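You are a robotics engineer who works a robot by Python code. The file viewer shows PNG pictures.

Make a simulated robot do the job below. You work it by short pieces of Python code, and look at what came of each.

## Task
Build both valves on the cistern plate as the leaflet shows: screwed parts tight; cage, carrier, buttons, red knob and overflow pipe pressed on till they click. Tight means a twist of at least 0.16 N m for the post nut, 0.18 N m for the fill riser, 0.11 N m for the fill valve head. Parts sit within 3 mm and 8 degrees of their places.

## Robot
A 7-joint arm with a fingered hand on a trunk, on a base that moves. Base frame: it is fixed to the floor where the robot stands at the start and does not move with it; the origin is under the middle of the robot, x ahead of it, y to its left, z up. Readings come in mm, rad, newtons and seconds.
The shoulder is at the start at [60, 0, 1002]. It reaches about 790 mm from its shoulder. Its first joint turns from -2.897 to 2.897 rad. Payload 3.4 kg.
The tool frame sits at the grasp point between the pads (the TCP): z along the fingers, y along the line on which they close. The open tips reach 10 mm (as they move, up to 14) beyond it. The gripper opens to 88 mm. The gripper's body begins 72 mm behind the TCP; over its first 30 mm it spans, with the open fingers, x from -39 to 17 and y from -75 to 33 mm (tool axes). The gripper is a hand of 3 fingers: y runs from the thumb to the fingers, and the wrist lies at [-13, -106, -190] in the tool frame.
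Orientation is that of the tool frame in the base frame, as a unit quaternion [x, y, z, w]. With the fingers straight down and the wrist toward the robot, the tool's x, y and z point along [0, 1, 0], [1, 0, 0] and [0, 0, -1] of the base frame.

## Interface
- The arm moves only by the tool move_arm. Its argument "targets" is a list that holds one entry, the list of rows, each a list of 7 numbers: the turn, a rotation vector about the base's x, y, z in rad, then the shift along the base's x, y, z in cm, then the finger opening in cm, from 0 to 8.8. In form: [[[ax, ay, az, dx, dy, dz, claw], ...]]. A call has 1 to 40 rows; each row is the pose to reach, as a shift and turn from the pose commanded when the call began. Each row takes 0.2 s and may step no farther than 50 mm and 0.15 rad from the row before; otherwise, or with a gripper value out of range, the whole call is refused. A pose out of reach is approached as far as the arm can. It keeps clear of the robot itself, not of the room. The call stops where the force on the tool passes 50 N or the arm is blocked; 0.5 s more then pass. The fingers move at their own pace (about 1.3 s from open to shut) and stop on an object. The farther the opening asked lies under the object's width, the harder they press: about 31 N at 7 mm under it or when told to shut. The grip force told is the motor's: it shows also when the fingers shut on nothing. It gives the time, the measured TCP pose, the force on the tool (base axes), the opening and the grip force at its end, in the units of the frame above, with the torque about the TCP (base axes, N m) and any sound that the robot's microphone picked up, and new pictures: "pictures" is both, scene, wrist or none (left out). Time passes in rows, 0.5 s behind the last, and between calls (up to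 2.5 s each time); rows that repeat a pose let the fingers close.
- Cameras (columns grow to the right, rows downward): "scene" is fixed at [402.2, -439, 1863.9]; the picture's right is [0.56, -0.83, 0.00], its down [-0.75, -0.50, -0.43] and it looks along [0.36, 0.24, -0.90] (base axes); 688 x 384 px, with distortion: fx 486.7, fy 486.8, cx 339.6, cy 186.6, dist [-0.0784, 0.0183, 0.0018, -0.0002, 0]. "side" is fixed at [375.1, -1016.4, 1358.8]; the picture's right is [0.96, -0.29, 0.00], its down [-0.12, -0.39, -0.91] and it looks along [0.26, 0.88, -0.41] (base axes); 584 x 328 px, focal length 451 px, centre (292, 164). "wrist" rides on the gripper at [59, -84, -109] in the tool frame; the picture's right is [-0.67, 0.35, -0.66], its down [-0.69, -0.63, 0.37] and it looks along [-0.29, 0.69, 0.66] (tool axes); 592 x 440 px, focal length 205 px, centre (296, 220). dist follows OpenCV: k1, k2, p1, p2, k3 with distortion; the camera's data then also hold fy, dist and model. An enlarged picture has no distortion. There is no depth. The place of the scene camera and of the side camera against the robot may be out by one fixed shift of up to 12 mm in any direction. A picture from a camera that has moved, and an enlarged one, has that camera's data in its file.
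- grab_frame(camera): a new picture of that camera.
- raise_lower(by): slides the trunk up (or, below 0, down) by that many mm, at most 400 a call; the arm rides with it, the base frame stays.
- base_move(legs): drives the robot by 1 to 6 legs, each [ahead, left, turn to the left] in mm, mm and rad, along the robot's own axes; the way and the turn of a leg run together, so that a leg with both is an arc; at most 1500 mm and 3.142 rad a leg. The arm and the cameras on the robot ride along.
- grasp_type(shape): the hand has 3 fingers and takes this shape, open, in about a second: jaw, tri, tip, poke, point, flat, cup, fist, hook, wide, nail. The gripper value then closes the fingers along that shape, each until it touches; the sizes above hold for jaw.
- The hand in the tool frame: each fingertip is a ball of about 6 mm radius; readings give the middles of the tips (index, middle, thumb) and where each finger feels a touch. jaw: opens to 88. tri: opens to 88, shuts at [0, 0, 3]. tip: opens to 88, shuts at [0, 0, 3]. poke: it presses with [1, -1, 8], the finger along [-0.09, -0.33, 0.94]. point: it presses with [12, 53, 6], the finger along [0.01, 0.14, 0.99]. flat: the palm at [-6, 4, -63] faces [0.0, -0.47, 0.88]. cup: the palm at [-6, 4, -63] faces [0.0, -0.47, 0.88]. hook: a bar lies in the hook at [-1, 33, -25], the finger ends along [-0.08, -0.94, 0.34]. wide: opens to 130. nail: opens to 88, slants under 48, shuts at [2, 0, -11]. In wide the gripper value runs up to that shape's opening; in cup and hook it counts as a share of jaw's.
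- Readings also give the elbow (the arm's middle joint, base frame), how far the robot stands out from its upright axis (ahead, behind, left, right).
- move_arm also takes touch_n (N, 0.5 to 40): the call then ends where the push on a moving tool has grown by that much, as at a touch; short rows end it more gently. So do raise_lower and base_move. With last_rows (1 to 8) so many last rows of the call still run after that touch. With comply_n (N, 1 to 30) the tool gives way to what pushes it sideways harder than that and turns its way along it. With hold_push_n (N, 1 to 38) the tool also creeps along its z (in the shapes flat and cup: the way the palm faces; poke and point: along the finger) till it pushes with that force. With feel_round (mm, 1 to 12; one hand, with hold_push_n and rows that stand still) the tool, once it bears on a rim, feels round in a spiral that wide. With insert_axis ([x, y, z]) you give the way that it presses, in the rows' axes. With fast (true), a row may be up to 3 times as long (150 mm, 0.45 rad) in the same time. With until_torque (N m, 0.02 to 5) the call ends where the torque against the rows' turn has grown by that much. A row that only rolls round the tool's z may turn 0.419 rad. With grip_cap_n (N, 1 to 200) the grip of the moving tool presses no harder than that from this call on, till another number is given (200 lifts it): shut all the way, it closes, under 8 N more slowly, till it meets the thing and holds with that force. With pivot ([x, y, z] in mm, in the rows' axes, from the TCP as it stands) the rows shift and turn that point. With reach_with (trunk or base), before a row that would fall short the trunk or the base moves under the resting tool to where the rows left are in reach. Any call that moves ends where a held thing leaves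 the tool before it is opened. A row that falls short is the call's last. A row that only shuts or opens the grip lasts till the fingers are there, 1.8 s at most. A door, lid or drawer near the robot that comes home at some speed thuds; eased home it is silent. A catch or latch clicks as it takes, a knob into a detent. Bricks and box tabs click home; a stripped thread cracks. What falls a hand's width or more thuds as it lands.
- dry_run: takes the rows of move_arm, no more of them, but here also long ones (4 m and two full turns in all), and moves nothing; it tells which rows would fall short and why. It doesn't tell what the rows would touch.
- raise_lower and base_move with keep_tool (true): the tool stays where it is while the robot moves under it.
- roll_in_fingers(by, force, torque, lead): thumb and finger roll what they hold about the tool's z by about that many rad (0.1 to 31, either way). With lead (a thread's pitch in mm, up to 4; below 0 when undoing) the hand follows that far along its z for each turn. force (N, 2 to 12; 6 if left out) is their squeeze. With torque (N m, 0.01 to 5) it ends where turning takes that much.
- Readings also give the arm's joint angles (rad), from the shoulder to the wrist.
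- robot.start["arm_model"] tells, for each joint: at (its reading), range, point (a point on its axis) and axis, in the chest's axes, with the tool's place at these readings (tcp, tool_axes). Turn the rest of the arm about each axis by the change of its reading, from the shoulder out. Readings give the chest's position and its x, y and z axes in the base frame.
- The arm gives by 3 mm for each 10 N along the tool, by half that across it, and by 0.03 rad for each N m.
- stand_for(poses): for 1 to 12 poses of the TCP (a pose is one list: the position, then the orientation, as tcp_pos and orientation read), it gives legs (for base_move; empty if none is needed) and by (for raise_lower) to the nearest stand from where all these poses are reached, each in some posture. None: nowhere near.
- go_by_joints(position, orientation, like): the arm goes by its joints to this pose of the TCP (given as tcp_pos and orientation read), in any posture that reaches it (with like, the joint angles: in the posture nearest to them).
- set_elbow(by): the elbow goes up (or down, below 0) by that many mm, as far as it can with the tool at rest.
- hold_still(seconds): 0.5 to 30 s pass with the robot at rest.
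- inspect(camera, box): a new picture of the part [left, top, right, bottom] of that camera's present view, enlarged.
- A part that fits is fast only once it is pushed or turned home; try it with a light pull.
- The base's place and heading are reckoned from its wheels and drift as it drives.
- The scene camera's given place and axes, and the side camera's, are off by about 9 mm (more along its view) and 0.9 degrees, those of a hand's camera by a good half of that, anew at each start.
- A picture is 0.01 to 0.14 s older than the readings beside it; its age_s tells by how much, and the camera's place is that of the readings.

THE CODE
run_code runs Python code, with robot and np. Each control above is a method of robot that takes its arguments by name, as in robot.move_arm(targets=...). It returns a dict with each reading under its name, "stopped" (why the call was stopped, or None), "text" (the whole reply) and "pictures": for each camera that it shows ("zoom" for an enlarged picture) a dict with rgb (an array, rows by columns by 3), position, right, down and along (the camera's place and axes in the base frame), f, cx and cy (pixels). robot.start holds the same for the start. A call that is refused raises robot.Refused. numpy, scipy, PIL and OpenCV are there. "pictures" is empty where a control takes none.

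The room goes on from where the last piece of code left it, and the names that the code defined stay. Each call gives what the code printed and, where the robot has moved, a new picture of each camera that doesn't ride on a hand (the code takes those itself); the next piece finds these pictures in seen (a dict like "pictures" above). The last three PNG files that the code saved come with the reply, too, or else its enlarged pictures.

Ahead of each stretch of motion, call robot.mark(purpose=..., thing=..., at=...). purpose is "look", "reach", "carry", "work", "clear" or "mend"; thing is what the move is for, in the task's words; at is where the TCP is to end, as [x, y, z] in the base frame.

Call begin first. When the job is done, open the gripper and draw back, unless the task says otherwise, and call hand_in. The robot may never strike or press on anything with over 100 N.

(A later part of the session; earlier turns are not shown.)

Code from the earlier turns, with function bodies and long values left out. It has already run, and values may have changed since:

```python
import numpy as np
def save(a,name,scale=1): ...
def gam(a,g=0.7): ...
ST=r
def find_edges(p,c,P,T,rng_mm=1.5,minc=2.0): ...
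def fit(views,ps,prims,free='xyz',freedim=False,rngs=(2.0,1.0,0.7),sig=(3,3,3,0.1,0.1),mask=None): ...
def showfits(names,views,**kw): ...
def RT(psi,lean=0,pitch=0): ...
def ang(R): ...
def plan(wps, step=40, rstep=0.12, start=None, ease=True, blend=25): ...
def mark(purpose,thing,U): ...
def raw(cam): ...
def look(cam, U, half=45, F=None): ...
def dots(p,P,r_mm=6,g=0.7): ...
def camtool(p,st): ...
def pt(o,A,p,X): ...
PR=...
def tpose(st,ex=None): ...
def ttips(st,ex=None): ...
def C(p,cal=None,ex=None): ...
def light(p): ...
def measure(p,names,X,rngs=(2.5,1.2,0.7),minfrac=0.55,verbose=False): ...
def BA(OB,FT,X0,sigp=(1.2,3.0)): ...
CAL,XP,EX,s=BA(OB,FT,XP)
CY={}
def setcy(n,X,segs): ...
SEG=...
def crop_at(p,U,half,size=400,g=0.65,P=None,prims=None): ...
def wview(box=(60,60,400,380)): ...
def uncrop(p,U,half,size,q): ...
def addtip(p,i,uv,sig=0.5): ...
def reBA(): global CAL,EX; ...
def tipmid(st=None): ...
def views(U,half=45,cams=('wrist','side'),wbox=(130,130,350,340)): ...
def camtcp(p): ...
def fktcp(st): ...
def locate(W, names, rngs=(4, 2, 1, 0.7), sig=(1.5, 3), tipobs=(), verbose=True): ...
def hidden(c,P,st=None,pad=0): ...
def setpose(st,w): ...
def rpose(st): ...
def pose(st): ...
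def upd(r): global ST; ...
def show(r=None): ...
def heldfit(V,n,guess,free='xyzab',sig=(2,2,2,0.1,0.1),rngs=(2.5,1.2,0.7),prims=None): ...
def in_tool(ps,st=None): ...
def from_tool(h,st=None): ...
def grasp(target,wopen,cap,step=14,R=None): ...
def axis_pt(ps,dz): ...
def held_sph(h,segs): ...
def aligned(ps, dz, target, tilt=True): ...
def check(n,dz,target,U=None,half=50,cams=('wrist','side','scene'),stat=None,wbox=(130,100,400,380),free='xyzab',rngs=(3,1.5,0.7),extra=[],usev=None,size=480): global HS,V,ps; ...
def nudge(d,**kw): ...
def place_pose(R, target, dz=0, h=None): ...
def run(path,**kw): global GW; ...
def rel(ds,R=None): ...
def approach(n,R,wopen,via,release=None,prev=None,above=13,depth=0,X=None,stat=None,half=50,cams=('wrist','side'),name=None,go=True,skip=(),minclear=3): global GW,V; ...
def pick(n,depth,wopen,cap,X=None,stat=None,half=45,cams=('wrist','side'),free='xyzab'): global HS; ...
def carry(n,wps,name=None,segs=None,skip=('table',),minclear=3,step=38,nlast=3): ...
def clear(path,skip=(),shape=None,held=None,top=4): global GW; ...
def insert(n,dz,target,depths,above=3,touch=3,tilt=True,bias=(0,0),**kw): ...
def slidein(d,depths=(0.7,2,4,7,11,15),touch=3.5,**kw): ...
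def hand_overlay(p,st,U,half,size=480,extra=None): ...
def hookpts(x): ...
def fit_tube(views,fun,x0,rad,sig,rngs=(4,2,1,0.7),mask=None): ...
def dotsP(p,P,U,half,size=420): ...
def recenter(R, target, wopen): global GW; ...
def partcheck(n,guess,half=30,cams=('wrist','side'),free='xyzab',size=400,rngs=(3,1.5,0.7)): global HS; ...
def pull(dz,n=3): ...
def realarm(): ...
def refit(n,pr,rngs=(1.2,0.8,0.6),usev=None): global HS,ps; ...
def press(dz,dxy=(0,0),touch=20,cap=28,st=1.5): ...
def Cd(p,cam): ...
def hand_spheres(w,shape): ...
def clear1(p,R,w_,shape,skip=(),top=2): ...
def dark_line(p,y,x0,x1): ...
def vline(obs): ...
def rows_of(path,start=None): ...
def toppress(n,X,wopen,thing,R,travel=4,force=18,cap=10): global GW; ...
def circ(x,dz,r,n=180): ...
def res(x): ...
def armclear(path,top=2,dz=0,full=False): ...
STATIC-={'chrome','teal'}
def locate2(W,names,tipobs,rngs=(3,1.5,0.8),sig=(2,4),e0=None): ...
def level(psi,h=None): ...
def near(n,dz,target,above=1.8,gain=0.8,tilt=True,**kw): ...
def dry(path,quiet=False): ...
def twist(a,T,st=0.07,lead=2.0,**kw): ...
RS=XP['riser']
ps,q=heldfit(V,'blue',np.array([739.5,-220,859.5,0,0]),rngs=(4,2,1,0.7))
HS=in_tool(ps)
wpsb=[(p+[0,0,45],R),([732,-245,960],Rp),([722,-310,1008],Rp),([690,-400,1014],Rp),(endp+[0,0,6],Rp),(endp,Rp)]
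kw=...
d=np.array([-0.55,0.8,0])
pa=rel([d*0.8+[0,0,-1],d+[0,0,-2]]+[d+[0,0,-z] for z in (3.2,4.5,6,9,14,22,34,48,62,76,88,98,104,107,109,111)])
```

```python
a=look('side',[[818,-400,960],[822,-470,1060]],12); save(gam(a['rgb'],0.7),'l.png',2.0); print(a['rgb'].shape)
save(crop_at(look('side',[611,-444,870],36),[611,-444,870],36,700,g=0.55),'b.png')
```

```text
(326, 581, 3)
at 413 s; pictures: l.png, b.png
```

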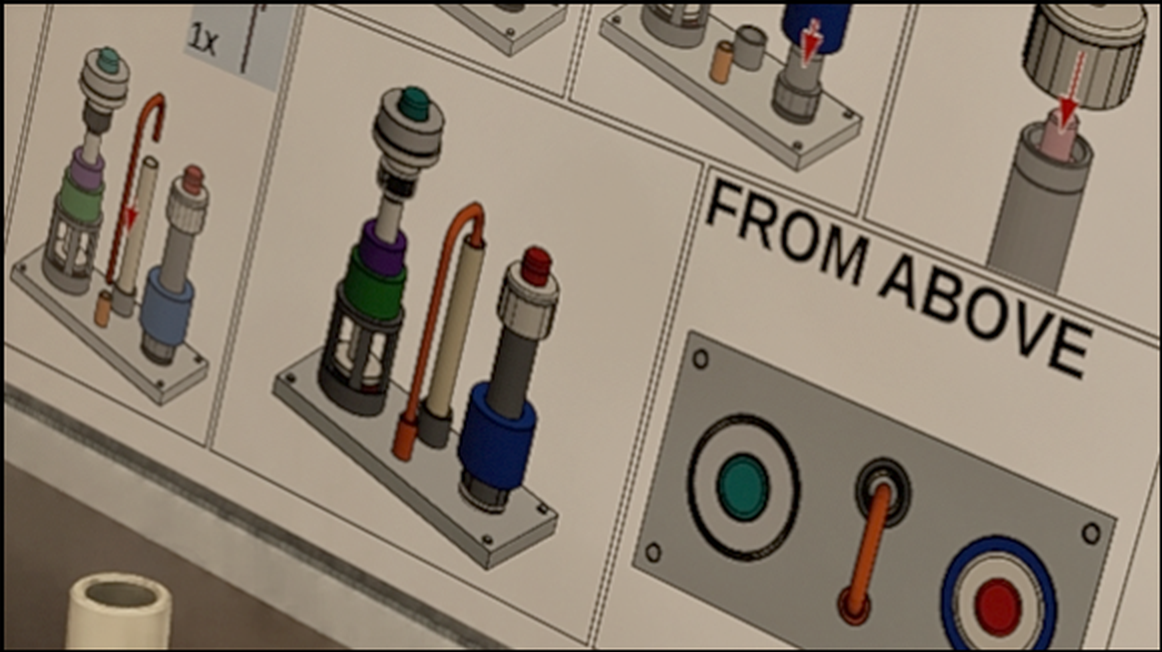

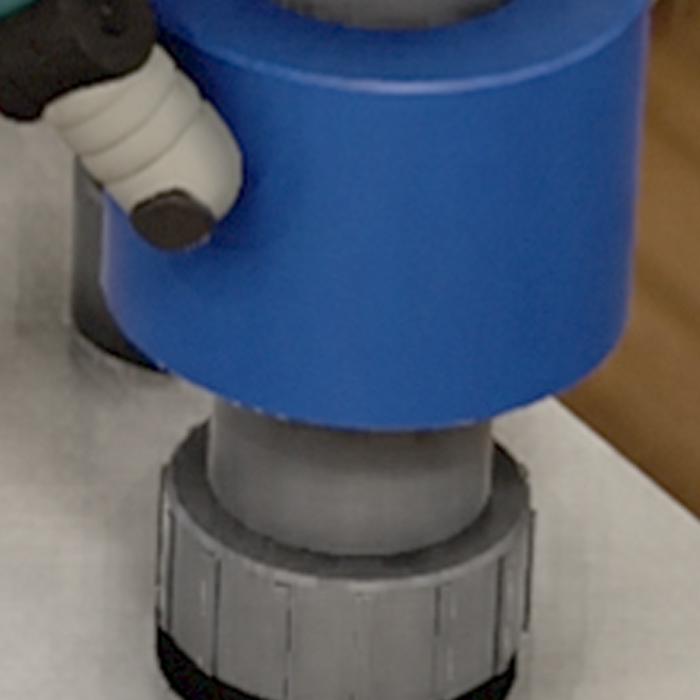

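```python
d=np.array([-0.7,-0.1,0])
pa=rel([d+[0,0,0.3]]+[d+[0,0,-z] for z in (1,3,6,10,14,18,21,23,24.5,26)])
r=run(pa,touch_n=4.5)
kw['U']=from_tool(HS)[:3]+[0,0,-15]; check('blue',-39,np.r_[RS[:2],854.5],**kw)
```

```text
t 416.0 p [ 607.1 -442.7  882.3] rd [1.  1.7 1.4] ang [ 20.2 -37.2   0.4] F [-1.2 -0.1  1.5] T [ 0.02 -0.01  0.  ] w 52.3 g 14.3 q [-0.45 -0.37 -0.41  2.44 -1.19  0.44  0.4 ] touch: [[2.6, 29.2, 5.9], [-7.3, 29.3, 2.7], [-1.8, -23.2, 3.9]] joints allow a turn about the tool's z of: [0.0, 0.0] stopped in row 11: the force on the tool changed by as much as was asked; the commanded pose now lies on the row's line, as far along as the tool got
   miss [0.2 0.3 1.9]
locate [ 0.4  1.3  0.7 -1.4  4.5  3. ] inl 378 421 med 0.14 ['over', 'pink', 'riser', 'sockO', 'sockR']
held [ 612.081 -443.989  893.694    0.009   -0.002] (0.17, 224, 276) target-point [-0.21 -0.6  -0.2 ]
at 416 s; pictures: scene, side, a.png
```

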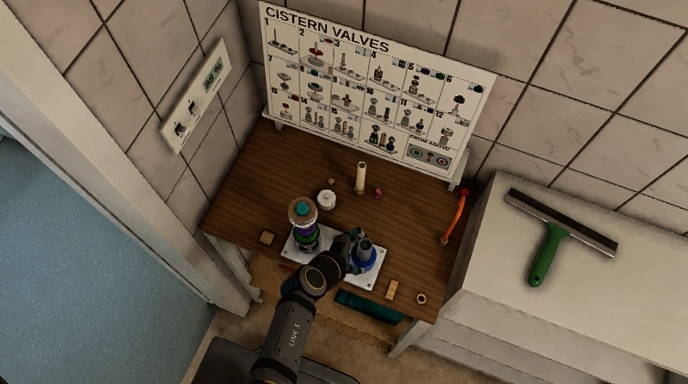

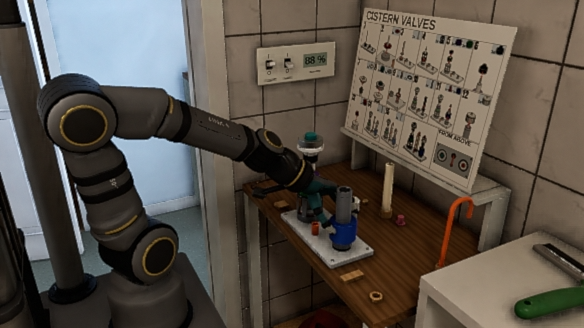

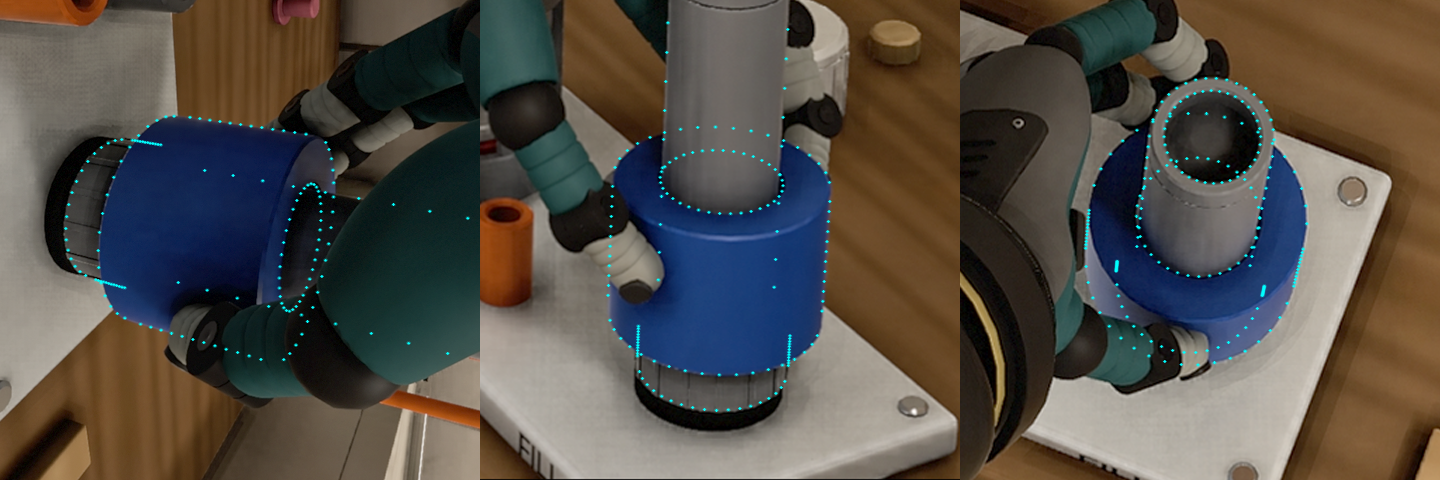

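```python
XP['blue']=np.array([611.7,-444.3,893.7]); setcy('blue',XP['blue'],SEG['blue']); STATIC.add('blue')
Vv=[look('side',RS,25),look('scene',RS,25)]
save(np.hstack([crop_at(v,RS,22,600,g=0.4,prims=[(RS,[('c',0,11.2,'all'),('c',-10,11.2,'far'),('c',-14,11.2,'far')])]) for v in Vv]),'a.png')
PK=XP['pink'][:3]
for pitch in (0,8,15):
  for psi in (-30,-15,0,15,30,45):
    R=RT(psi,0,pitch); pk=PK+[0,0,-5]-R@[0,0,3]
    m=sorted([c for dz in (0,25,60) for c in clear1(pk+[-dz*0.2,0,dz],R,26,'tip',skip=('pink','table'),top=3)]); mm={}
    for c in m: mm.setdefault(c[1],c)
    print(pitch,psi,list(mm.values())[:3],armclear([(pk,R,26)],top=1))
```

```text
0 -30 [(1.5, 'shelf', 'index'), (5.5, 'leaf1', 'index'), (6.2, 'over', 'thumb')] ([(7, 'chrome', 0)], array([-0.14,  0.48, -0.19,  1.55, -0.4 ,  0.59,  0.81]), 'elbow', array([ 391., -362., 1130.]), np.float64(0.0))
0 -15 [(1.3, 'shelf', 'index'), (5.1, 'leaf1', 'index'), (15.3, 'over', 'thumb')] ([(29, 'chrome', 0)], array([ 0.06,  0.44, -0.01,  1.59, -0.26,  0.49,  0.39]), 'elbow', array([ 385., -386., 1134.]), np.float64(0.0))
0 0 [(2.4, 'shelf', 'mid'), (4.3, 'leaf1', 'mid'), (19.8, 'over', 'palm')] ([(46, 'riser', 0)], array([ 0.34,  0.46,  0.26,  1.57, -0.09,  0.48, -0.06]), 'elbow', array([ 384., -417., 1132.]), np.float64(0.0))
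0 15 [(-0.7, 'shelf', 'mid'), (1.0, 'leaf1', 'mid'), (15.1, 'over', 'index')] ([(47, 'riser', 0)], array([ 0.57,  0.54,  0.52,  1.51,  0.01,  0.55, -0.46]), 'elbow', array([ 387., -450., 1121.]), np.float64(0.0))
0 30 [(-1.9, 'shelf', 'mid'), (-0.3, 'leaf1', 'mid'), (7.0, 'over', 'index')] ([(48, 'riser', 0)], array([-0.23,  0.66, -0.67,  1.41, -2.06, -0.95,  1.82]), 'elbow', array([ 423., -356., 1103.]), np.float64(0.0))
0 45 [(-1.7, 'shelf', 'mid'), (-0.3, 'over', 'index'), (0.4, 'leaf1', 'mid')] ([(55, 'riser', 0)], array([ 0.69,  0.76,  0.7 ,  1.25,  0.1 ,  0.89, -1.06]), 'elbow', array([ 411., -487., 1083.]), np.float64(0.0))
8 -30 [(-9.3, 'carrier', 'wrist'), (-8.1, 'chrome', 'wrist'), (3.2, 'teal', 'wrist')] ([(-14, 'chrome', 0)], array([-0.31,  0.43, -0.34,  1.69, -0.64,  0.44,  1.08]), 'elbow', array([ 378., -346., 1136.]), np.float64(0.0))
8 -15 [(5.7, 'shelf', 'index'), (9.8, 'leaf1', 'index'), (11.6, 'carrier', 'wrist')] ([(17, 'chrome', 0)], array([-0.03,  0.38, -0.1 ,  1.74, -0.46,  0.28,  0.62]), 'elbow', array([ 371., -377., 1143.]), np.float64(0.0))
8 0 [(6.4, 'shelf', 'mid'), (6.7, 'riser', 'wrist'), (10.0, 'leaf1', 'mid')] ([(24, 'riser', 0)], array([-0.56,  0.53, -0.86,  1.73, -1.95, -0.47,  2.13]), 'elbow', array([ 384., -319., 1127.]), np.float64(0.0))
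8 15 [(3.3, 'shelf', 'mid'), (6.8, 'leaf1', 'mid'), (12.0, 'riser', 'wrist')] ([(26, 'riser', 0)], array([-0.3 ,  0.51, -0.65,  1.66, -1.92, -0.63,  1.83]), 'elbow', array([ 393., -352., 1127.]), np.float64(0.0))
8 30 [(1.7, 'shelf', 'mid'), (5.0, 'leaf1', 'mid'), (6.8, 'over', 'index')] ([(35, 'riser', 0)], array([-0.14,  0.58, -0.56,  1.54, -1.92, -0.86,  1.62]), 'elbow', array([ 410., -371., 1116.]), np.float64(0.0))
8 45 [(1.9, 'over', 'index'), (2.0, 'shelf', 'mid'), (4.7, 'leaf1', 'mid')] ([(42, 'riser', 0)], array([-0.04,  0.68, -0.51,  1.36, -1.94, -1.1 ,  1.48]), 'elbow', array([ 431., -387., 1097.]), np.float64(0.0))
15 -30 [(-30.6, 'chrome', 'wrist'), (-29.0, 'carrier', 'wrist'), (-16.6, 'teal', 'wrist')] ([(-28, 'carrier', 0)], array([-0.53,  0.44, -0.57,  1.79, -0.93,  0.32,  1.44]), 'elbow', array([ 370., -324., 1137.]), np.float64(0.0))
15 -15 [(-0.6, 'carrier', 'wrist'), (-0.0, 'chrome', 'wrist'), (3.1, 'riser', 'wrist')] ([(8, 'carrier', 0)], array([-0.35,  0.37, -0.45,  1.86, -0.72,  0.08,  0.97]), 'elbow', array([ 364., -349., 1145.]), np.float64(0.0))
15 0 [(-16.6, 'riser', 'wrist'), (4.6, 'carrier', 'cam'), (9.6, 'chrome', 'cam')] ([(0, 'riser', 0)], array([-0.3 ,  0.39, -0.51,  1.85, -1.66, -0.25,  1.7 ]), 'elbow', array([ 368., -356., 1143.]), np.float64(0.0))
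15 15 [(-10.4, 'riser', 'wrist'), (6.2, 'shelf', 'mid'), (11.0, 'leaf1', 'mid')] ([(6, 'riser', 0)], array([-0.15,  0.43, -0.46,  1.77, -1.68, -0.53,  1.52]), 'elbow', array([ 381., -371., 1137.]), np.float64(0.0))
15 30 [(0.5, 'riser', 'cam'), (4.3, 'shelf', 'mid'), (7.7, 'over', 'index')] ([(24, 'riser', 0)], array([-0.05,  0.53, -0.45,  1.64, -1.75, -0.82,  1.42]), 'elbow', array([ 401., -384., 1123.]), np.float64(0.0))
15 45 [(1.9, 'riser', 'cam'), (4.1, 'shelf', 'mid'), (4.9, 'over', 'index')] ([(36, 'riser', 0)], array([ 0.04,  0.65, -0.43,  1.44, -1.83, -1.09,  1.34]), 'elbow', array([ 425., -399., 1101.]), np.float64(0.0))
at 416 s; pictures: a.png
```

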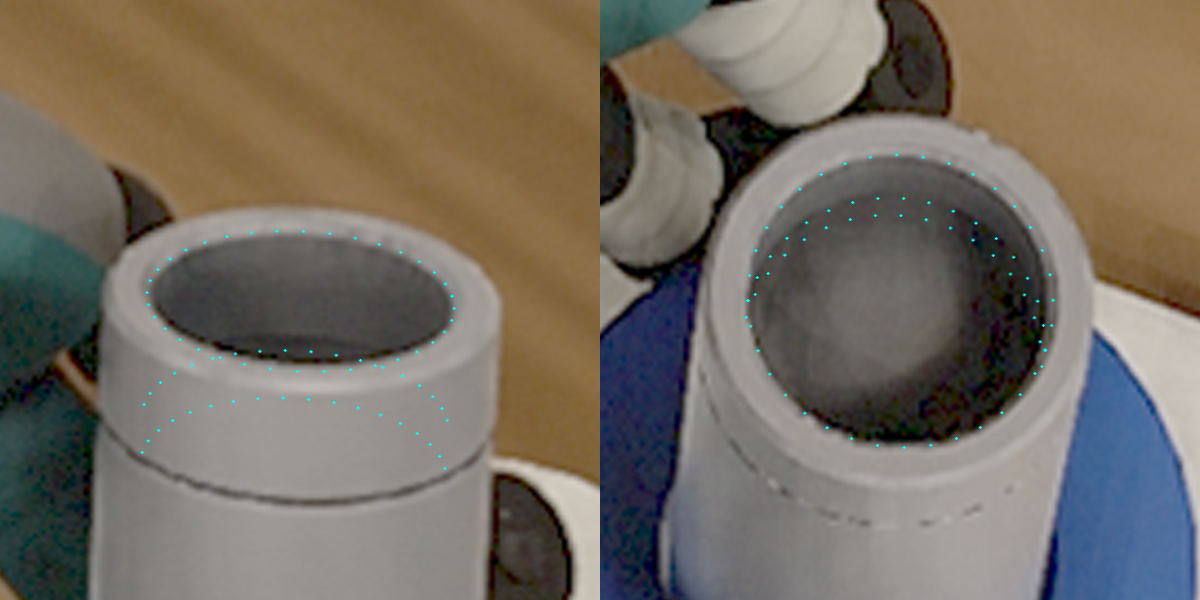

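```python
for pitch in (0,3):
  for psi in (-8,0,8):
    R=RT(psi,0,pitch); pk=PK+[0,0,-5]-R@[0,0,3]
    print(pitch,psi,[clear1(pk+[du,0,dz],R,26,'tip',skip=('pink','table'),top=2) for du,dz in ((0,0),(-8,17),(-25,45),(-50,100))])
p,R=pose(ST); GW=70
up=[(p,R,62),(p+[0,0,1],R,70)]+plan([(p+[0,6,50],R,70),(p+[8,8,105],RT(14,-24),66),([655,-432,1005],RT(6,-10),60)],start=(p+[0,0,1],R),step=38,blend=15)
print(clear(up[2:],top=4),len(up),armclear(up)[0]); dry(up); GW=0
```

```text
0 -8 [[(14.2, 'shelf', 'palm'), (18.0, 'over', 'palm')], [(10.8, 'shelf', 'mid'), (16.7, 'leaf1', 'palm')], [(18.1, 'carrier', 'cam'), (19.0, 'shelf', 'index')], [(24.9, 'teal', 'cam'), (25.0, 'chrome', 'cam')]]
0 0 [[(14.1, 'shelf', 'palm'), (19.8, 'over', 'palm')], [(9.0, 'shelf', 'mid'), (16.6, 'leaf1', 'palm')], [(15.1, 'carrier', 'cam'), (16.7, 'over', 'index')], [(24.0, 'over', 'index'), (25.7, 'chrome', 'cam')]]
0 8 [[(13.1, 'shelf', 'palm'), (20.9, 'over', 'palm')], [(7.6, 'shelf', 'mid'), (15.1, 'leaf1', 'palm')], [(12.4, 'over', 'index'), (16.2, 'shelf', 'mid')], [(21.4, 'over', 'index'), (30.4, 'chrome', 'cam')]]
3 -8 [[(16.3, 'shelf', 'palm'), (18.3, 'over', 'palm')], [(13.4, 'shelf', 'mid'), (19.6, 'leaf1', 'palm')], [(11.8, 'carrier', 'cam'), (14.4, 'chrome', 'cam')], [(17.1, 'teal', 'cam'), (18.0, 'chrome', 'cam')]]
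3 0 [[(16.3, 'shelf', 'palm'), (20.1, 'over', 'palm')], [(11.5, 'shelf', 'mid'), (19.6, 'leaf1', 'palm')], [(10.0, 'carrier', 'cam'), (12.6, 'chrome', 'cam')], [(19.6, 'chrome', 'cam'), (20.1, 'teal', 'cam')]]
3 8 [[(15.0, 'shelf', 'palm'), (21.2, 'over', 'palm')], [(9.9, 'shelf', 'mid'), (17.9, 'leaf1', 'palm')], [(12.2, 'over', 'index'), (15.7, 'carrier', 'cam')], [(22.6, 'over', 'index'), (25.9, 'chrome', 'cam')]]
[(4.8, 'blue', 'midtip', 0), (11.4, 'riser', 'palm', 0), (36.8, 'carrier', 'palm', 1), (38.6, 'sockO', 'indextip', 0)] 10 [(95, 'chrome', 0), (96, 'carrier', 0)]
dry: every row is in reach
at 416 s; pictures: scene, side
```

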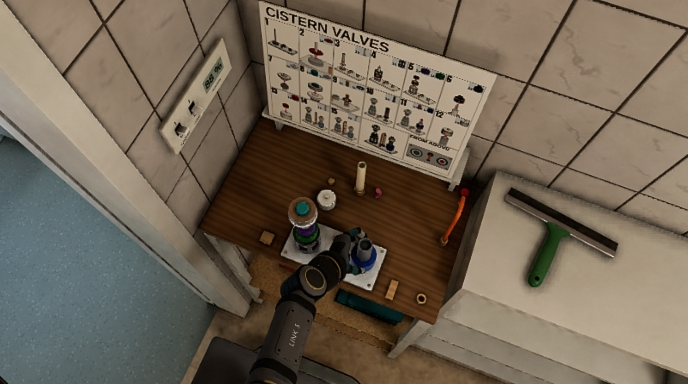

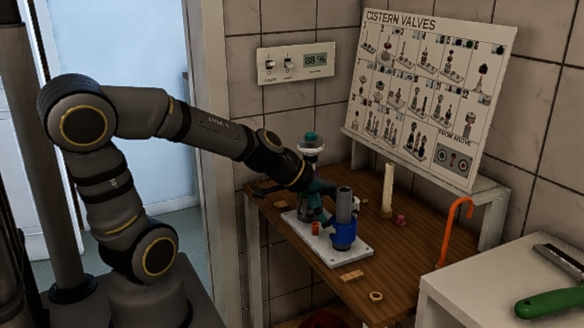

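```python
mark('clear','blue float',[655,-432,1005]); run(up)
r=upd(robot.grasp_type(shape='tip')); GW=86
Rk=RT(-3,0,1); pre=PK+[-7,-2,12]-Rk@[0,0,3]
via=[([712,-442,965],RT(0,-2),50),([752,-430,890],Rk,30)]
b=plan(via+[(pre,Rk,26)],blend=20,step=36); print(clear(b,top=5),len(b),armclear(b)[0]); dry(b)
```

```text
t 419.9 p [ 654.8 -430.2 1004.6] rd [ 0.5  0.8 -2.5] ang [  6.  -10.2  -0.1] F [0.1 0.1 0.1] T [-0.    0.04 -0.04] w 62.3 g 0.1 q [-0.77 -0.23 -0.78  1.78 -0.27  0.87 -0.11] joints allow a turn about the tool's z of: [2.269, -0.524]
   miss [-0.2  1.8 -0.4]
t 420.8 p [ 654.8 -430.3 1004.7] rd [ 0.5  0.8 -2.5] ang [  6.  -10.2  -0.1] F [ 0.   0.1 -0.9] T [-0.   -0.01  0.01] w 81.2 g 0.1 q [-0.77 -0.23 -0.78  1.78 -0.27  0.87 -0.11]
[(8.1, 'pink', 'indextip', 7), (9.6, 'shelf', 'mid', 7), (14.3, 'chrome', 'cam', 4), (15.6, 'carrier', 'cam', 5), (16.7, 'leaf1', 'palm', 7)] 8 [(42, 'chrome', 7), (49, 'carrier', 7)]
dry: every row is in reach
at 421 s; pictures: scene, side
```

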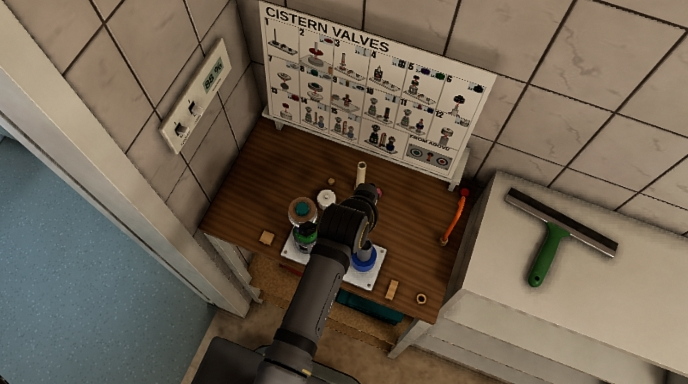

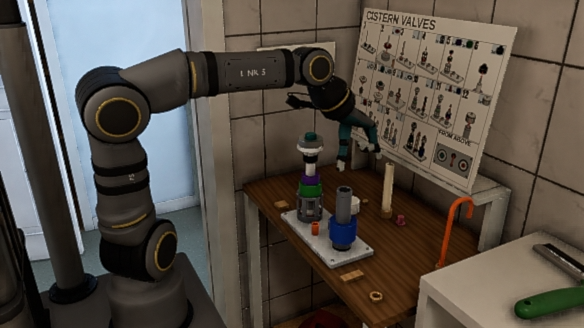

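```python
via=[([712,-450,965],RT(0,-1),50),([750,-440,890],Rk,30)]; pre=PK+[-8,-3,12]-Rk@[0,0,3]
b=plan(via+[(pre,Rk,26)],blend=20,step=34); print(clear(b,top=5),len(b),armclear(b)[0])
if dry(b):
    mark('reach','pink diaphragm',PK+[0,0,-2]); run(b)
    V=views(PK,40,('wrist','side'),wbox=(60,60,400,380)); locate(V[0],['pink','over','head'])
    save(np.hstack([crop_at(v,PK,40,500,P=ttips(ST),prims=[(PK,PR['pink'])]) for v in V]+[crop_at(look('side',PK+[0,0,80],110),PK+[0,0,80],110,500)]),'a.png'); print(ttips(ST).round(1),PK,realarm())
```

```text
[(7.8, 'pink', 'indextip', 8), (10.4, 'shelf', 'mid', 8), (17.6, 'leaf1', 'palm', 8), (20.9, 'carrier', 'cam', 6), (21.1, 'chrome', 'cam', 5)] 9 [(43, 'chrome', 8), (49, 'carrier', 8)]
dry: every row is in reach
t 423.3 p [ 777.8 -422.1  853.8] rd [ 0.5  0.  -0.7] ang [-3.2  0.  -1. ] F [-0.2  0.2 -0.1] T [ 0.03 -0.03 -0.02] w 27.0 g 0.0 q [-0.5   0.52 -0.82  1.61  0.78  0.59 -0.59] joints allow a turn about the tool's z of: [1.745, -1.571]
   miss [ 1.6 -1.2 -0.7]
locate [-0.2 -0.1 -1.  -0.2 -0.9  0.2] inl 177 232 med 0.14 ['head', 'over', 'pink']
[[ 796.3 -423.   850.5]
 [ 773.5 -430.2  892.8]
 [ 758.8 -421.7  849.9]] [ 784.18708834 -417.93856517  839.46405645] (array([ 386., -327., 1127.]), array([ 668., -430., 1042.]), [(39, 'chrome', 0), (46, 'carrier', 0)])
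at 423 s; pictures: scene, side, a.png
```

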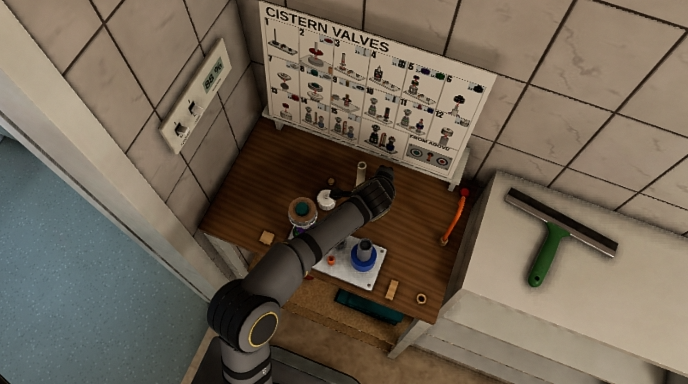

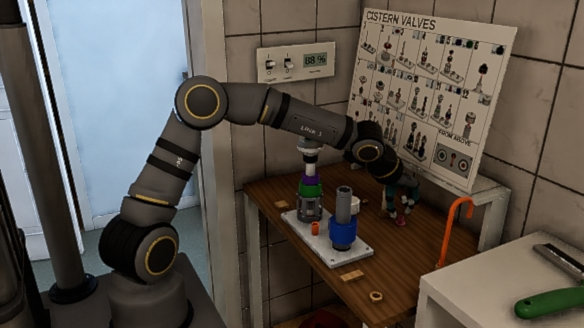

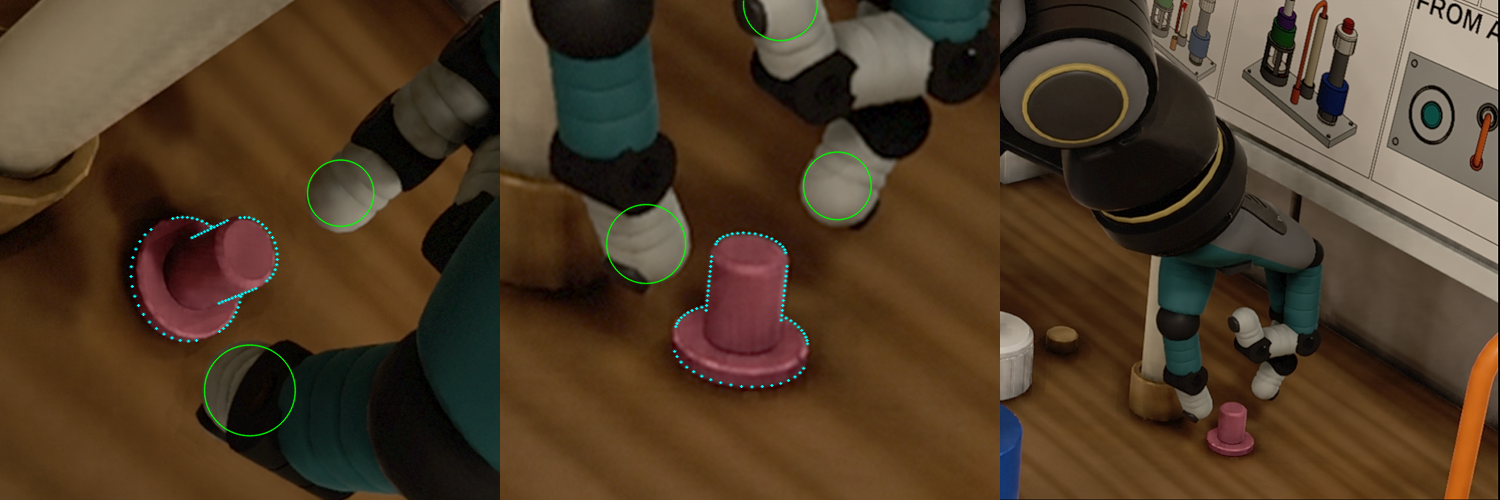

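```python
pick('pink',4.5,24,7,X=PK+[0.5,-0.4,0],stat=['over','head'],half=30); print(ttips(ST).round(1))
```

```text
shift [  7.1   4.  -15.2]
t 426.0 p [ 783.5 -419.1  839.5] rd [ 0.5  1.2 -0.4] ang [-3.1 -0.  -0.9] F [-0.1  0.1  0.1] T [-0.01  0.    0.01] w 7.4 g 7.2 q [-0.48  0.56 -0.79  1.6   0.81  0.56 -0.61] touch: [[0.4, 4.7, 3.2], -, [0.3, -7.2, 1.5]] joints allow a turn about the tool's z of: [1.745, -1.396]
   miss [-1.4 -1.   0.9]
locate [-0.5  0.7 -0.4  0.2 -0.1  0.3] inl 57 62 med 0.05 ['head', 'over']
held [ 782.509 -417.284  839.64     0.       0.005] (0.1, 129, 139) target-point [ 2.18 -1.05 -0.18]
in tool [ 1.1 -0.6 -0.6] [ 0.005  0.016 -1.   ] [[1.5, 7.3, 3.4], [-7.2, -3.0, -44.9], [0.0, -10.4, 2.0]]
[[ 790.4 -417.3  835.8]
 [ 778.9 -425.4  883.9]
 [ 772.7 -417.9  836.9]]
at 426 s; pictures: scene, side, a.png
```

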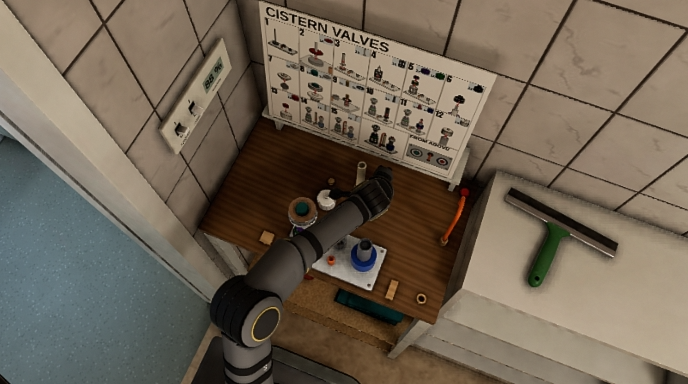

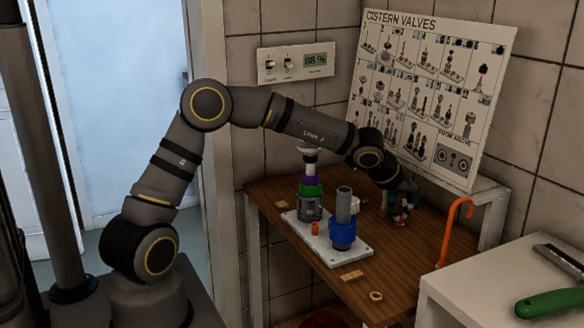

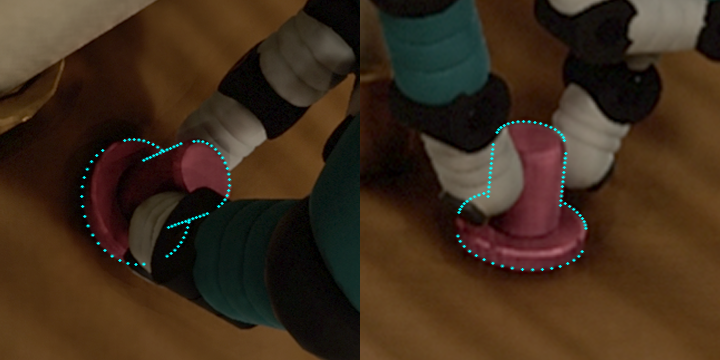

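```python
p,R=pose(ST); Rp=level(10); endp=place_pose(Rp,RS+[0,0,7],-19)
wps=[(p+[-4,-2,14],R),([748,-440,890],R),([706,-452,962],level(2)),([655,-448,994],Rp),(endp+[6,0,4],Rp),(endp,Rp)]
pa=plan(wps,blend=18,step=36); print(armclear(pa)[0])
if dry(pa) and carry('pink',wps,name='pink diaphragm',step=36):
    kw=dict(U=RS+[0,0,8],half=32,stat=['riser','blue','sockO','sockR','over'],wbox=(60,60,400,380),cams=('wrist','side'),size=560,extra=['riser'])
    check('pink',-19,RS,**kw)
```

```text
[(39, 'chrome', 0), (46, 'carrier', 0)]
dry: every row is in reach
[(10.1, 'shelf', 'mid', 0), (17.3, 'leaf1', 'palm', 0), (20.2, 'carrier', 'cam', 2), (20.4, 'over', 'held', 0)] 10 [(10.1, 'shelf', 'mid', 0), (15.7, 'riser', 'thumbtip', 9)]
t 428.5 p [ 612.5 -445.8  985. ] rd [ 0.1  0.3 -0.1] ang [ 9.9  0.  -0.9] F [ 0.6  0.1 -0.3] T [ 0.01 -0.02  0.01] w 7.4 g 6.9 q [-0.64 -0.39 -0.79  1.93 -0.07  0.86 -0.33] touch: [[0.5, 5.0, 3.4], -, [0.2, -7.1, 2.4]] joints allow a turn about the tool's z of: [2.618, -1.92]
   miss [ 0.2 -0.3  0.1]
locate [-0.   0.7 -0.8  1.3 -0.1  0.6] inl 476 543 med 0.2 ['blue', 'over', 'riser', 'sockO', 'sockR']
held [ 611.321 -443.541  985.968    0.007    0.019] (0.15, 132, 143) target-point [ 0.32 -0.59 -7.47]
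at 428 s; pictures: scene, side, a.png
```

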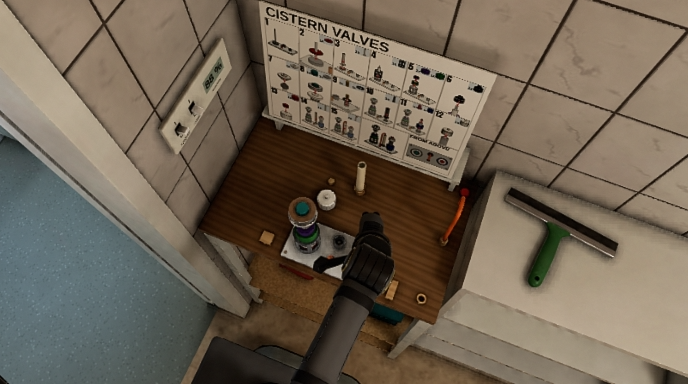

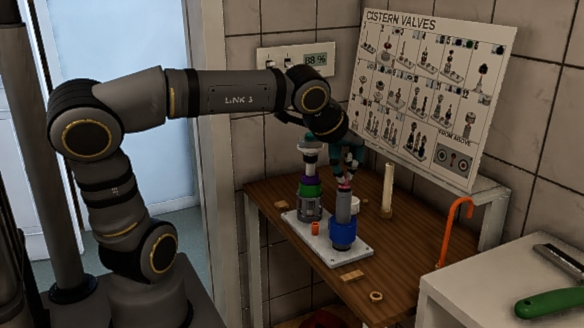

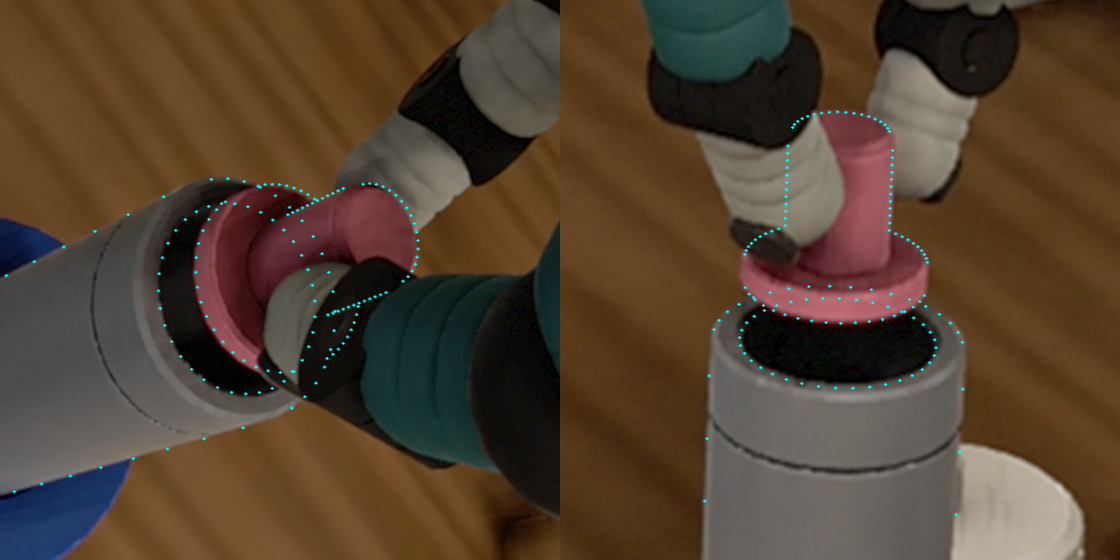

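```python
mark('carry','pink diaphragm',RS+[0,0,10])
near('pink',-19,RS,above=1.3,gain=1.0,tilt=False,**kw)
```

```text
t 429.2 p [ 612.9 -444.8  976.8] rd [ 0.2 -0.1  1.2] ang [ 9.8  0.  -0.8] F [-0.6  0.7 -0.3] T [ 0.01  0.02 -0.05] w 7.4 g 7.2 q [-0.64 -0.39 -0.79  1.95 -0.07  0.84 -0.34] touch: [[0.6, 5.3, 3.5], -, [0.0, -6.9, 2.0]] joints allow a turn about the tool's z of: [2.618, -1.92]
   miss [ 0.2  1.6 -2. ]
locate [-0.8 -0.1  0.6  0.7 -3.6  0.6] inl 452 544 med 0.22 ['blue', 'over', 'riser', 'sockO', 'sockR']
held [ 611.346 -443.523  979.826    0.014    0.027] (0.09, 111, 129) target-point [ 0.42 -0.47 -1.33]
at 429 s; pictures: scene, side, a.png
```

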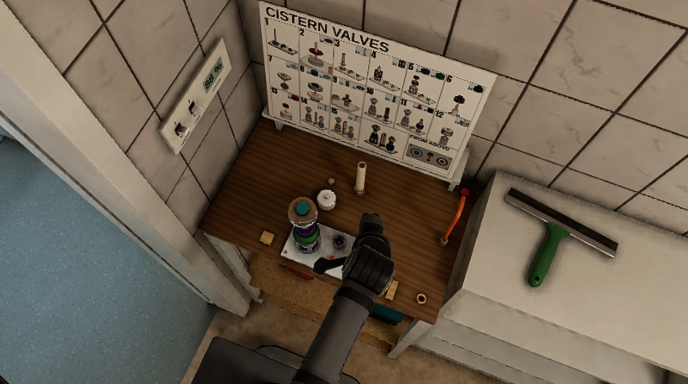

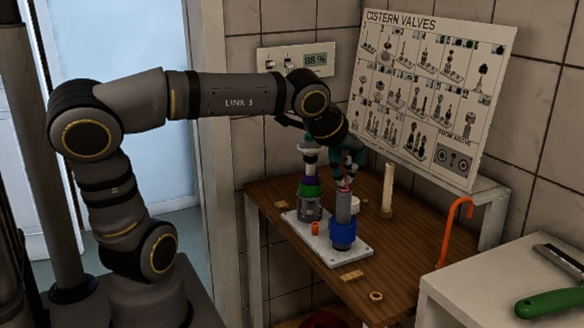

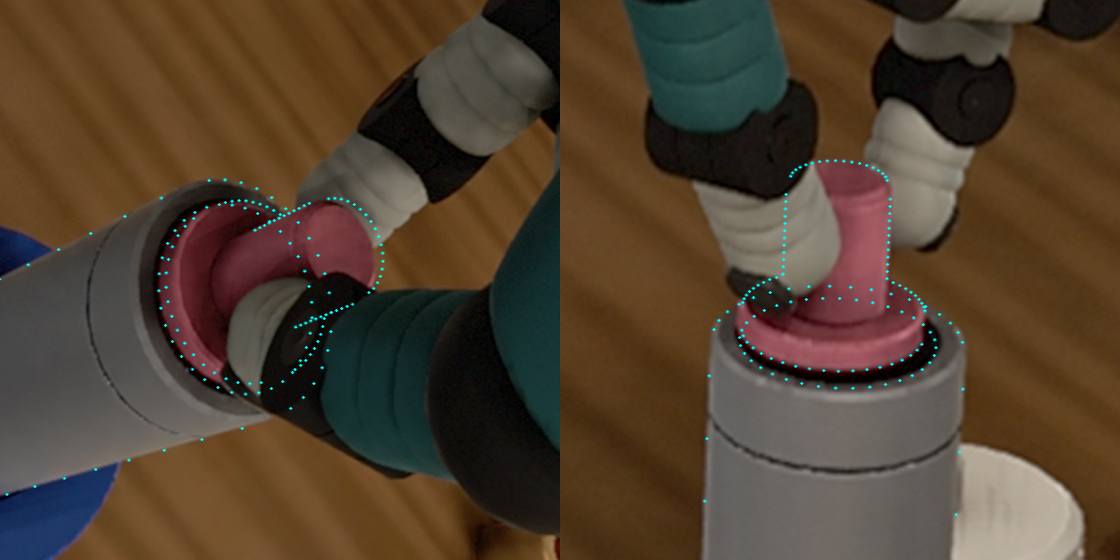

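```python
def relfit(n,dz,tn,tprims=None):
    for v,nm_ in zip(V,('wrist','side','scene')):
        a,_,qa=fit([v],ps,PR[n],free='xy',mask=lambda c,P:~hidden(c,P),sig=(2,2,2,.1,.1),rngs=(1.5,0.9,0.6))
        b,_,qb=fit([v],XP[tn][:3],tprims or PR[tn],free='xy',mask=lambda c,P:~hidden(c,P),sig=(2,2,2,.1,.1),rngs=(1.5,0.9,0.6))
        print(nm_,'target-part',(b[:2]-axis_pt(a,dz)[:2]).round(2),'part',(a-ps)[:2].round(2),qa,'target',(b[:2]-XP[tn][:2]).round(2),qb)
relfit('pink',-19,'riser',[('c',0,11.2,'near'),('s',-30,-3,14.5)])
```

```text
wrist target-part [ 1.73 -0.92] part [-1.07  0.47] (0.11, 67, 70) target [0.23 0.02] (0.07, 55, 57)
side target-part [ 0.62 -0.04] part [0.04 0.03] (0.05, 71, 75) target [0.24 0.46] (0.07, 51, 58)
at 429 s; pictures: none, as the robot has not moved
```

```python
d=np.array([0.4,-0.3,0])
r=run(rel([d+[0,0,-z] for z in (0.3,1.3,2.5,4,6,8,9.5,11,12)]),touch_n=2.5)
check('pink',-19,RS+[0,0,-9],**kw); print(ttips(ST).round(1))
```

```text
t 431.4 p [ 613.2 -445.2  970.7] rd [ 0.7  0.4 -1.2] ang [ 9.9  0.2 -0.8] F [0.1 0.9 0. ] T [ 0.   -0.04  0.  ] w 7.4 g 7.6 q [-0.64 -0.38 -0.8   1.97 -0.06  0.81 -0.35] touch: [[0.8, 5.2, 3.7], -, [-0.1, -7.0, 2.4]] joints allow a turn about the tool's z of: [2.618, -1.92] stopped in row 9: the force on the tool changed by as much as was asked; the commanded pose now lies on the row's line, as far along as the tool got
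   miss [-0.2 -0.1  5.9]
locate [ 0.4 -0.2 -0.7  0.6  0.2  1. ] inl 469 522 med 0.19 ['blue', 'over', 'riser', 'sockO', 'sockR']
held [ 612.213 -444.014  971.509    0.003    0.014] (0.09, 96, 108) target-point [-0.65 -0.23 -2.01]
[[ 620.5 -442.7  966.7]
 [ 612.  -453.4 1017.5]
 [ 602.2 -447.1  967.9]]
at 431 s; pictures: scene, side, a.png
```

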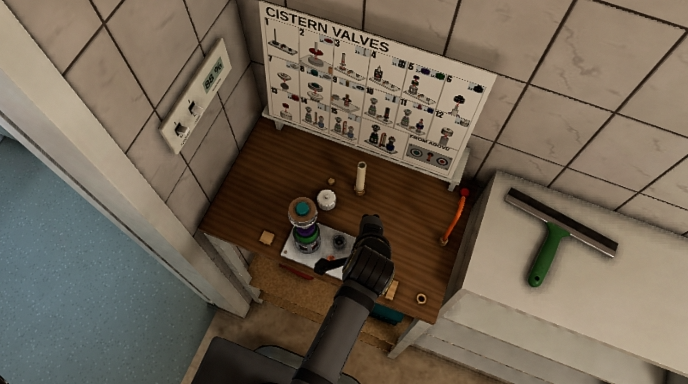

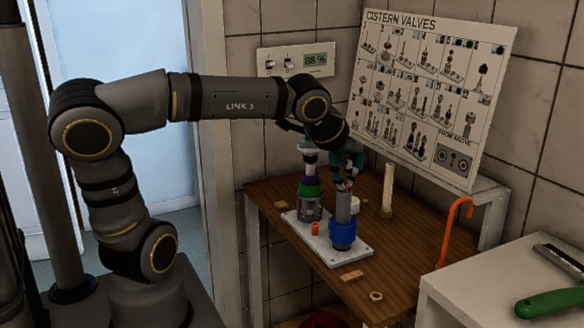

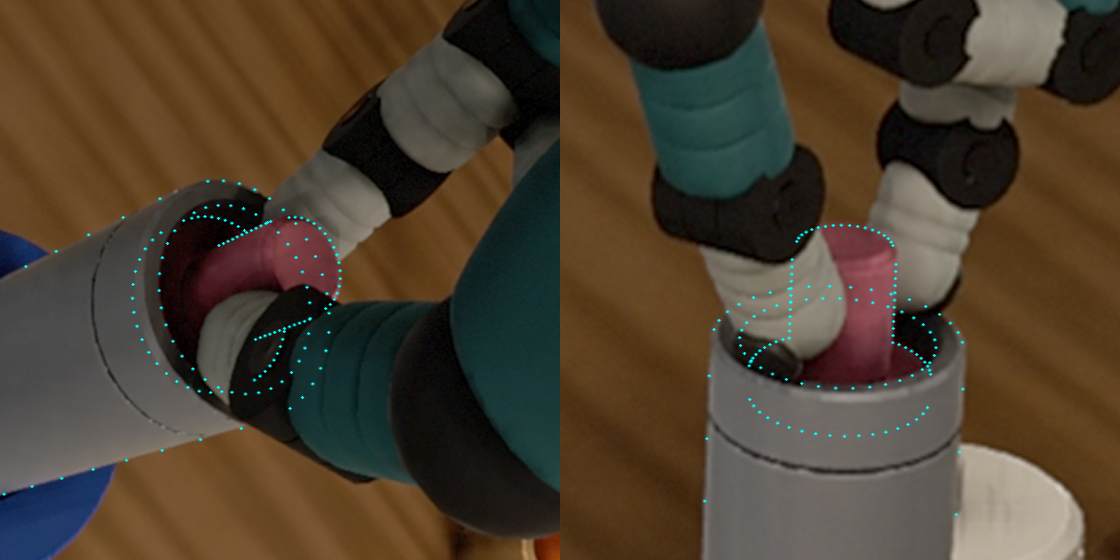

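```python
XP['pink']=np.array([611.5,-444.4,970.0]); CY['pink']=[(611.5,-444.4,6,959,971)]
HD=XP['head'][:3]; print(HD)
for lean in (0,-10,10):
 for pitch in (0,-8):
  for psi in (-60,-45,-35,35,45,55,65,75):
    R=RT(psi,lean,pitch); pk=HD+[0,0,-17]-R@[0,0,3]
    m=sorted([c for dz in (0,30,60,100) for c in clear1(pk+[0,0,dz],R,56,'tip',skip=('head','table'),top=3)]); mm={}
    for c in m: mm.setdefault(c[1],c)
    if m[0][0]>3: print(lean,pitch,psi,list(mm.values())[:3],armclear([(pk,R,26)],top=1)[0],armclear([(pk,R,26)],top=1,dz=190)[0])
```

```text
[ 720.41563544 -315.28716702  855.1130368 ]
0 0 -60 [(14.0, 'carrier', 'wrist'), (16.0, 'chrome', 'wrist'), (26.0, 'nut', 'wrist')] [(26, 'chrome', 0)] [(34, 'chrome', 0)]
0 0 65 [(14.2, 'carrier', 'cam'), (15.1, 'chrome', 'cam'), (23.7, 'over', 'wrist')] [(35, 'chrome', 0)] [(58, 'chrome', 0)]
0 0 75 [(14.1, 'over', 'wrist'), (23.9, 'riser', 'cam'), (31.7, 'carrier', 'cam')] [(37, 'chrome', 0)] [(65, 'chrome', 0)]
0 -8 -60 [(10.3, 'chrome', 'wrist'), (12.2, 'carrier', 'wrist'), (20.9, 'teal', 'wrist')] [(13, 'chrome', 0)] [(25, 'chrome', 0)]
0 -8 75 [(15.6, 'over', 'wrist'), (17.9, 'carrier', 'cam'), (20.3, 'chrome', 'cam')] [(26, 'chrome', 0)] [(56, 'chrome', 0)]
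-10 0 -60 [(26.5, 'over', 'indextip'), (36.5, 'carrier', 'wrist'), (36.8, 'plate', 'thumbtip')] [(37, 'chrome', 0)] [(53, 'chrome', 0)]
-10 0 -45 [(21.2, 'carrier', 'wrist'), (23.2, 'chrome', 'wrist'), (27.0, 'over', 'indextip')] [(28, 'chrome', 0)] [(38, 'chrome', 0)]
-10 0 -35 [(6.8, 'chrome', 'wrist'), (8.8, 'carrier', 'wrist'), (19.9, 'teal', 'wrist')] [(18, 'chrome', 0)] [(24, 'chrome', 0)]
-10 0 65 [(3.2, 'carrier', 'cam'), (5.6, 'chrome', 'cam'), (12.5, 'purple', 'cam')] [(26, 'chrome', 0)] [(38, 'chrome', 0)]
-10 0 75 [(22.0, 'carrier', 'cam'), (24.2, 'chrome', 'cam'), (26.1, 'riser', 'cam')] [(33, 'chrome', 0)] [(51, 'pink', 0)]
-10 -8 -60 [(23.8, 'over', 'index'), (33.5, 'leaf1', 'cam'), (36.6, 'shelf', 'cam')] [(22, 'chrome', 0)] [(45, 'chrome', 0)]
-10 -8 -45 [(24.4, 'chrome', 'wrist'), (24.5, 'over', 'indextip'), (26.4, 'carrier', 'wrist')] [(18, 'chrome', 0)] [(35, 'chrome', 0)]
-10 -8 -35 [(11.4, 'chrome', 'wrist'), (15.8, 'carrier', 'wrist'), (22.1, 'teal', 'wrist')] [(13, 'chrome', 0)] [(26, 'chrome', 0)]
-10 -8 75 [(6.5, 'carrier', 'cam'), (7.6, 'chrome', 'cam'), (17.7, 'nut', 'cam')] [(20, 'chrome', 0)] [(37, 'chrome', 0)]
10 0 55 [(11.6, 'carrier', 'cam'), (13.9, 'chrome', 'cam'), (14.7, 'over', 'wrist')] [(40, 'chrome', 0)] [(60, 'pink', 0)]
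10 0 65 [(3.7, 'over', 'wrist'), (28.8, 'carrier', 'cam'), (30.6, 'chrome', 'cam')] [(40, 'chrome', 0)] [(58, 'leaf1', 0)]
10 -8 55 [(6.0, 'carrier', 'cam'), (6.3, 'chrome', 'cam'), (6.5, 'over', 'wrist')] [(29, 'chrome', 0)] [(60, 'chrome', 0)]
at 431 s; pictures: none, as the robot has not moved
```

```python
best=[]
for lean in (-6,-3,0,3):
 for pitch in (0,4):
  for psi in (66,69,72,75,78):
    R=RT(psi,lean,pitch); pk=HD+[0,0,-17]-R@[0,0,3]
    m=sorted([c for dz in (0,30,60,100) for c in clear1(pk+[0,0,dz],R,56,'tip',skip=('head','table'),top=3)]); mm={}
    for c in m: mm.setdefault(c[1],c)
    best.append((m[0][0],lean,pitch,psi,list(mm.values())[:3]))
for b_ in sorted(best)[::-1][:8]: print(b_)
Rh=RT(72,-4); pre=HD+[0,0,6]-Rh@[0,0,3]; p,R=pose(ST); GW=26
via=[(p+[0,0,24],R,30),([660,-425,1015],RT(35,-1),44),([712,-360,1000],RT(66,-3),54),([720,-318,950],Rh,56)]
b=plan(via+[(pre,Rh,56)],blend=20,step=36); print(clear(b,top=6),len(b),armclear(b)); dry(b); GW=0
```

```text
(24.2, -6, 0, 75, [(24.2, 'riser', 'cam'), (25.0, 'carrier', 'cam'), (26.9, 'over', 'wrist')])
(23.7, -3, 4, 69, [(23.7, 'carrier', 'cam'), (24.8, 'riser', 'cam'), (25.7, 'chrome', 'cam')])
(22.6, -3, 0, 72, [(22.6, 'carrier', 'cam'), (23.3, 'over', 'wrist'), (24.3, 'chrome', 'cam')])
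(22.0, 0, 4, 69, [(22.0, 'over', 'wrist'), (23.1, 'riser', 'cam'), (26.7, 'carrier', 'cam')])
(21.2, 0, 4, 66, [(21.2, 'carrier', 'cam'), (23.2, 'chrome', 'cam'), (25.3, 'over', 'wrist')])
(21.2, -6, 4, 69, [(21.2, 'carrier', 'cam'), (23.5, 'chrome', 'cam'), (25.9, 'pink', 'wrist')])
(21.1, -6, 4, 72, [(21.1, 'riser', 'cam'), (26.8, 'carrier', 'cam'), (29.1, 'chrome', 'cam')])
(20.5, -3, 0, 75, [(20.5, 'over', 'wrist'), (23.6, 'riser', 'cam'), (28.0, 'carrier', 'cam')])
[(5.3, 'pink', 'thumbtip', 0), (6.7, 'riser', 'thumbtip', 0), (12.6, 'head', 'thumbtip', 15), (22.2, 'carrier', 'cam', 13), (24.4, 'chrome', 'cam', 13), (33.4, 'nut', 'cam', 15)] 16 ([(33, 'chrome', 15), (37, 'teal', 15)], array([-0.51,  0.58, -0.83,  1.49,  1.12,  1.3 , -1.84]), 'elbow', array([ 396., -320., 1118.]), np.float64(0.0))
dry: every row is in reach
at 431 s; pictures: scene, side
```

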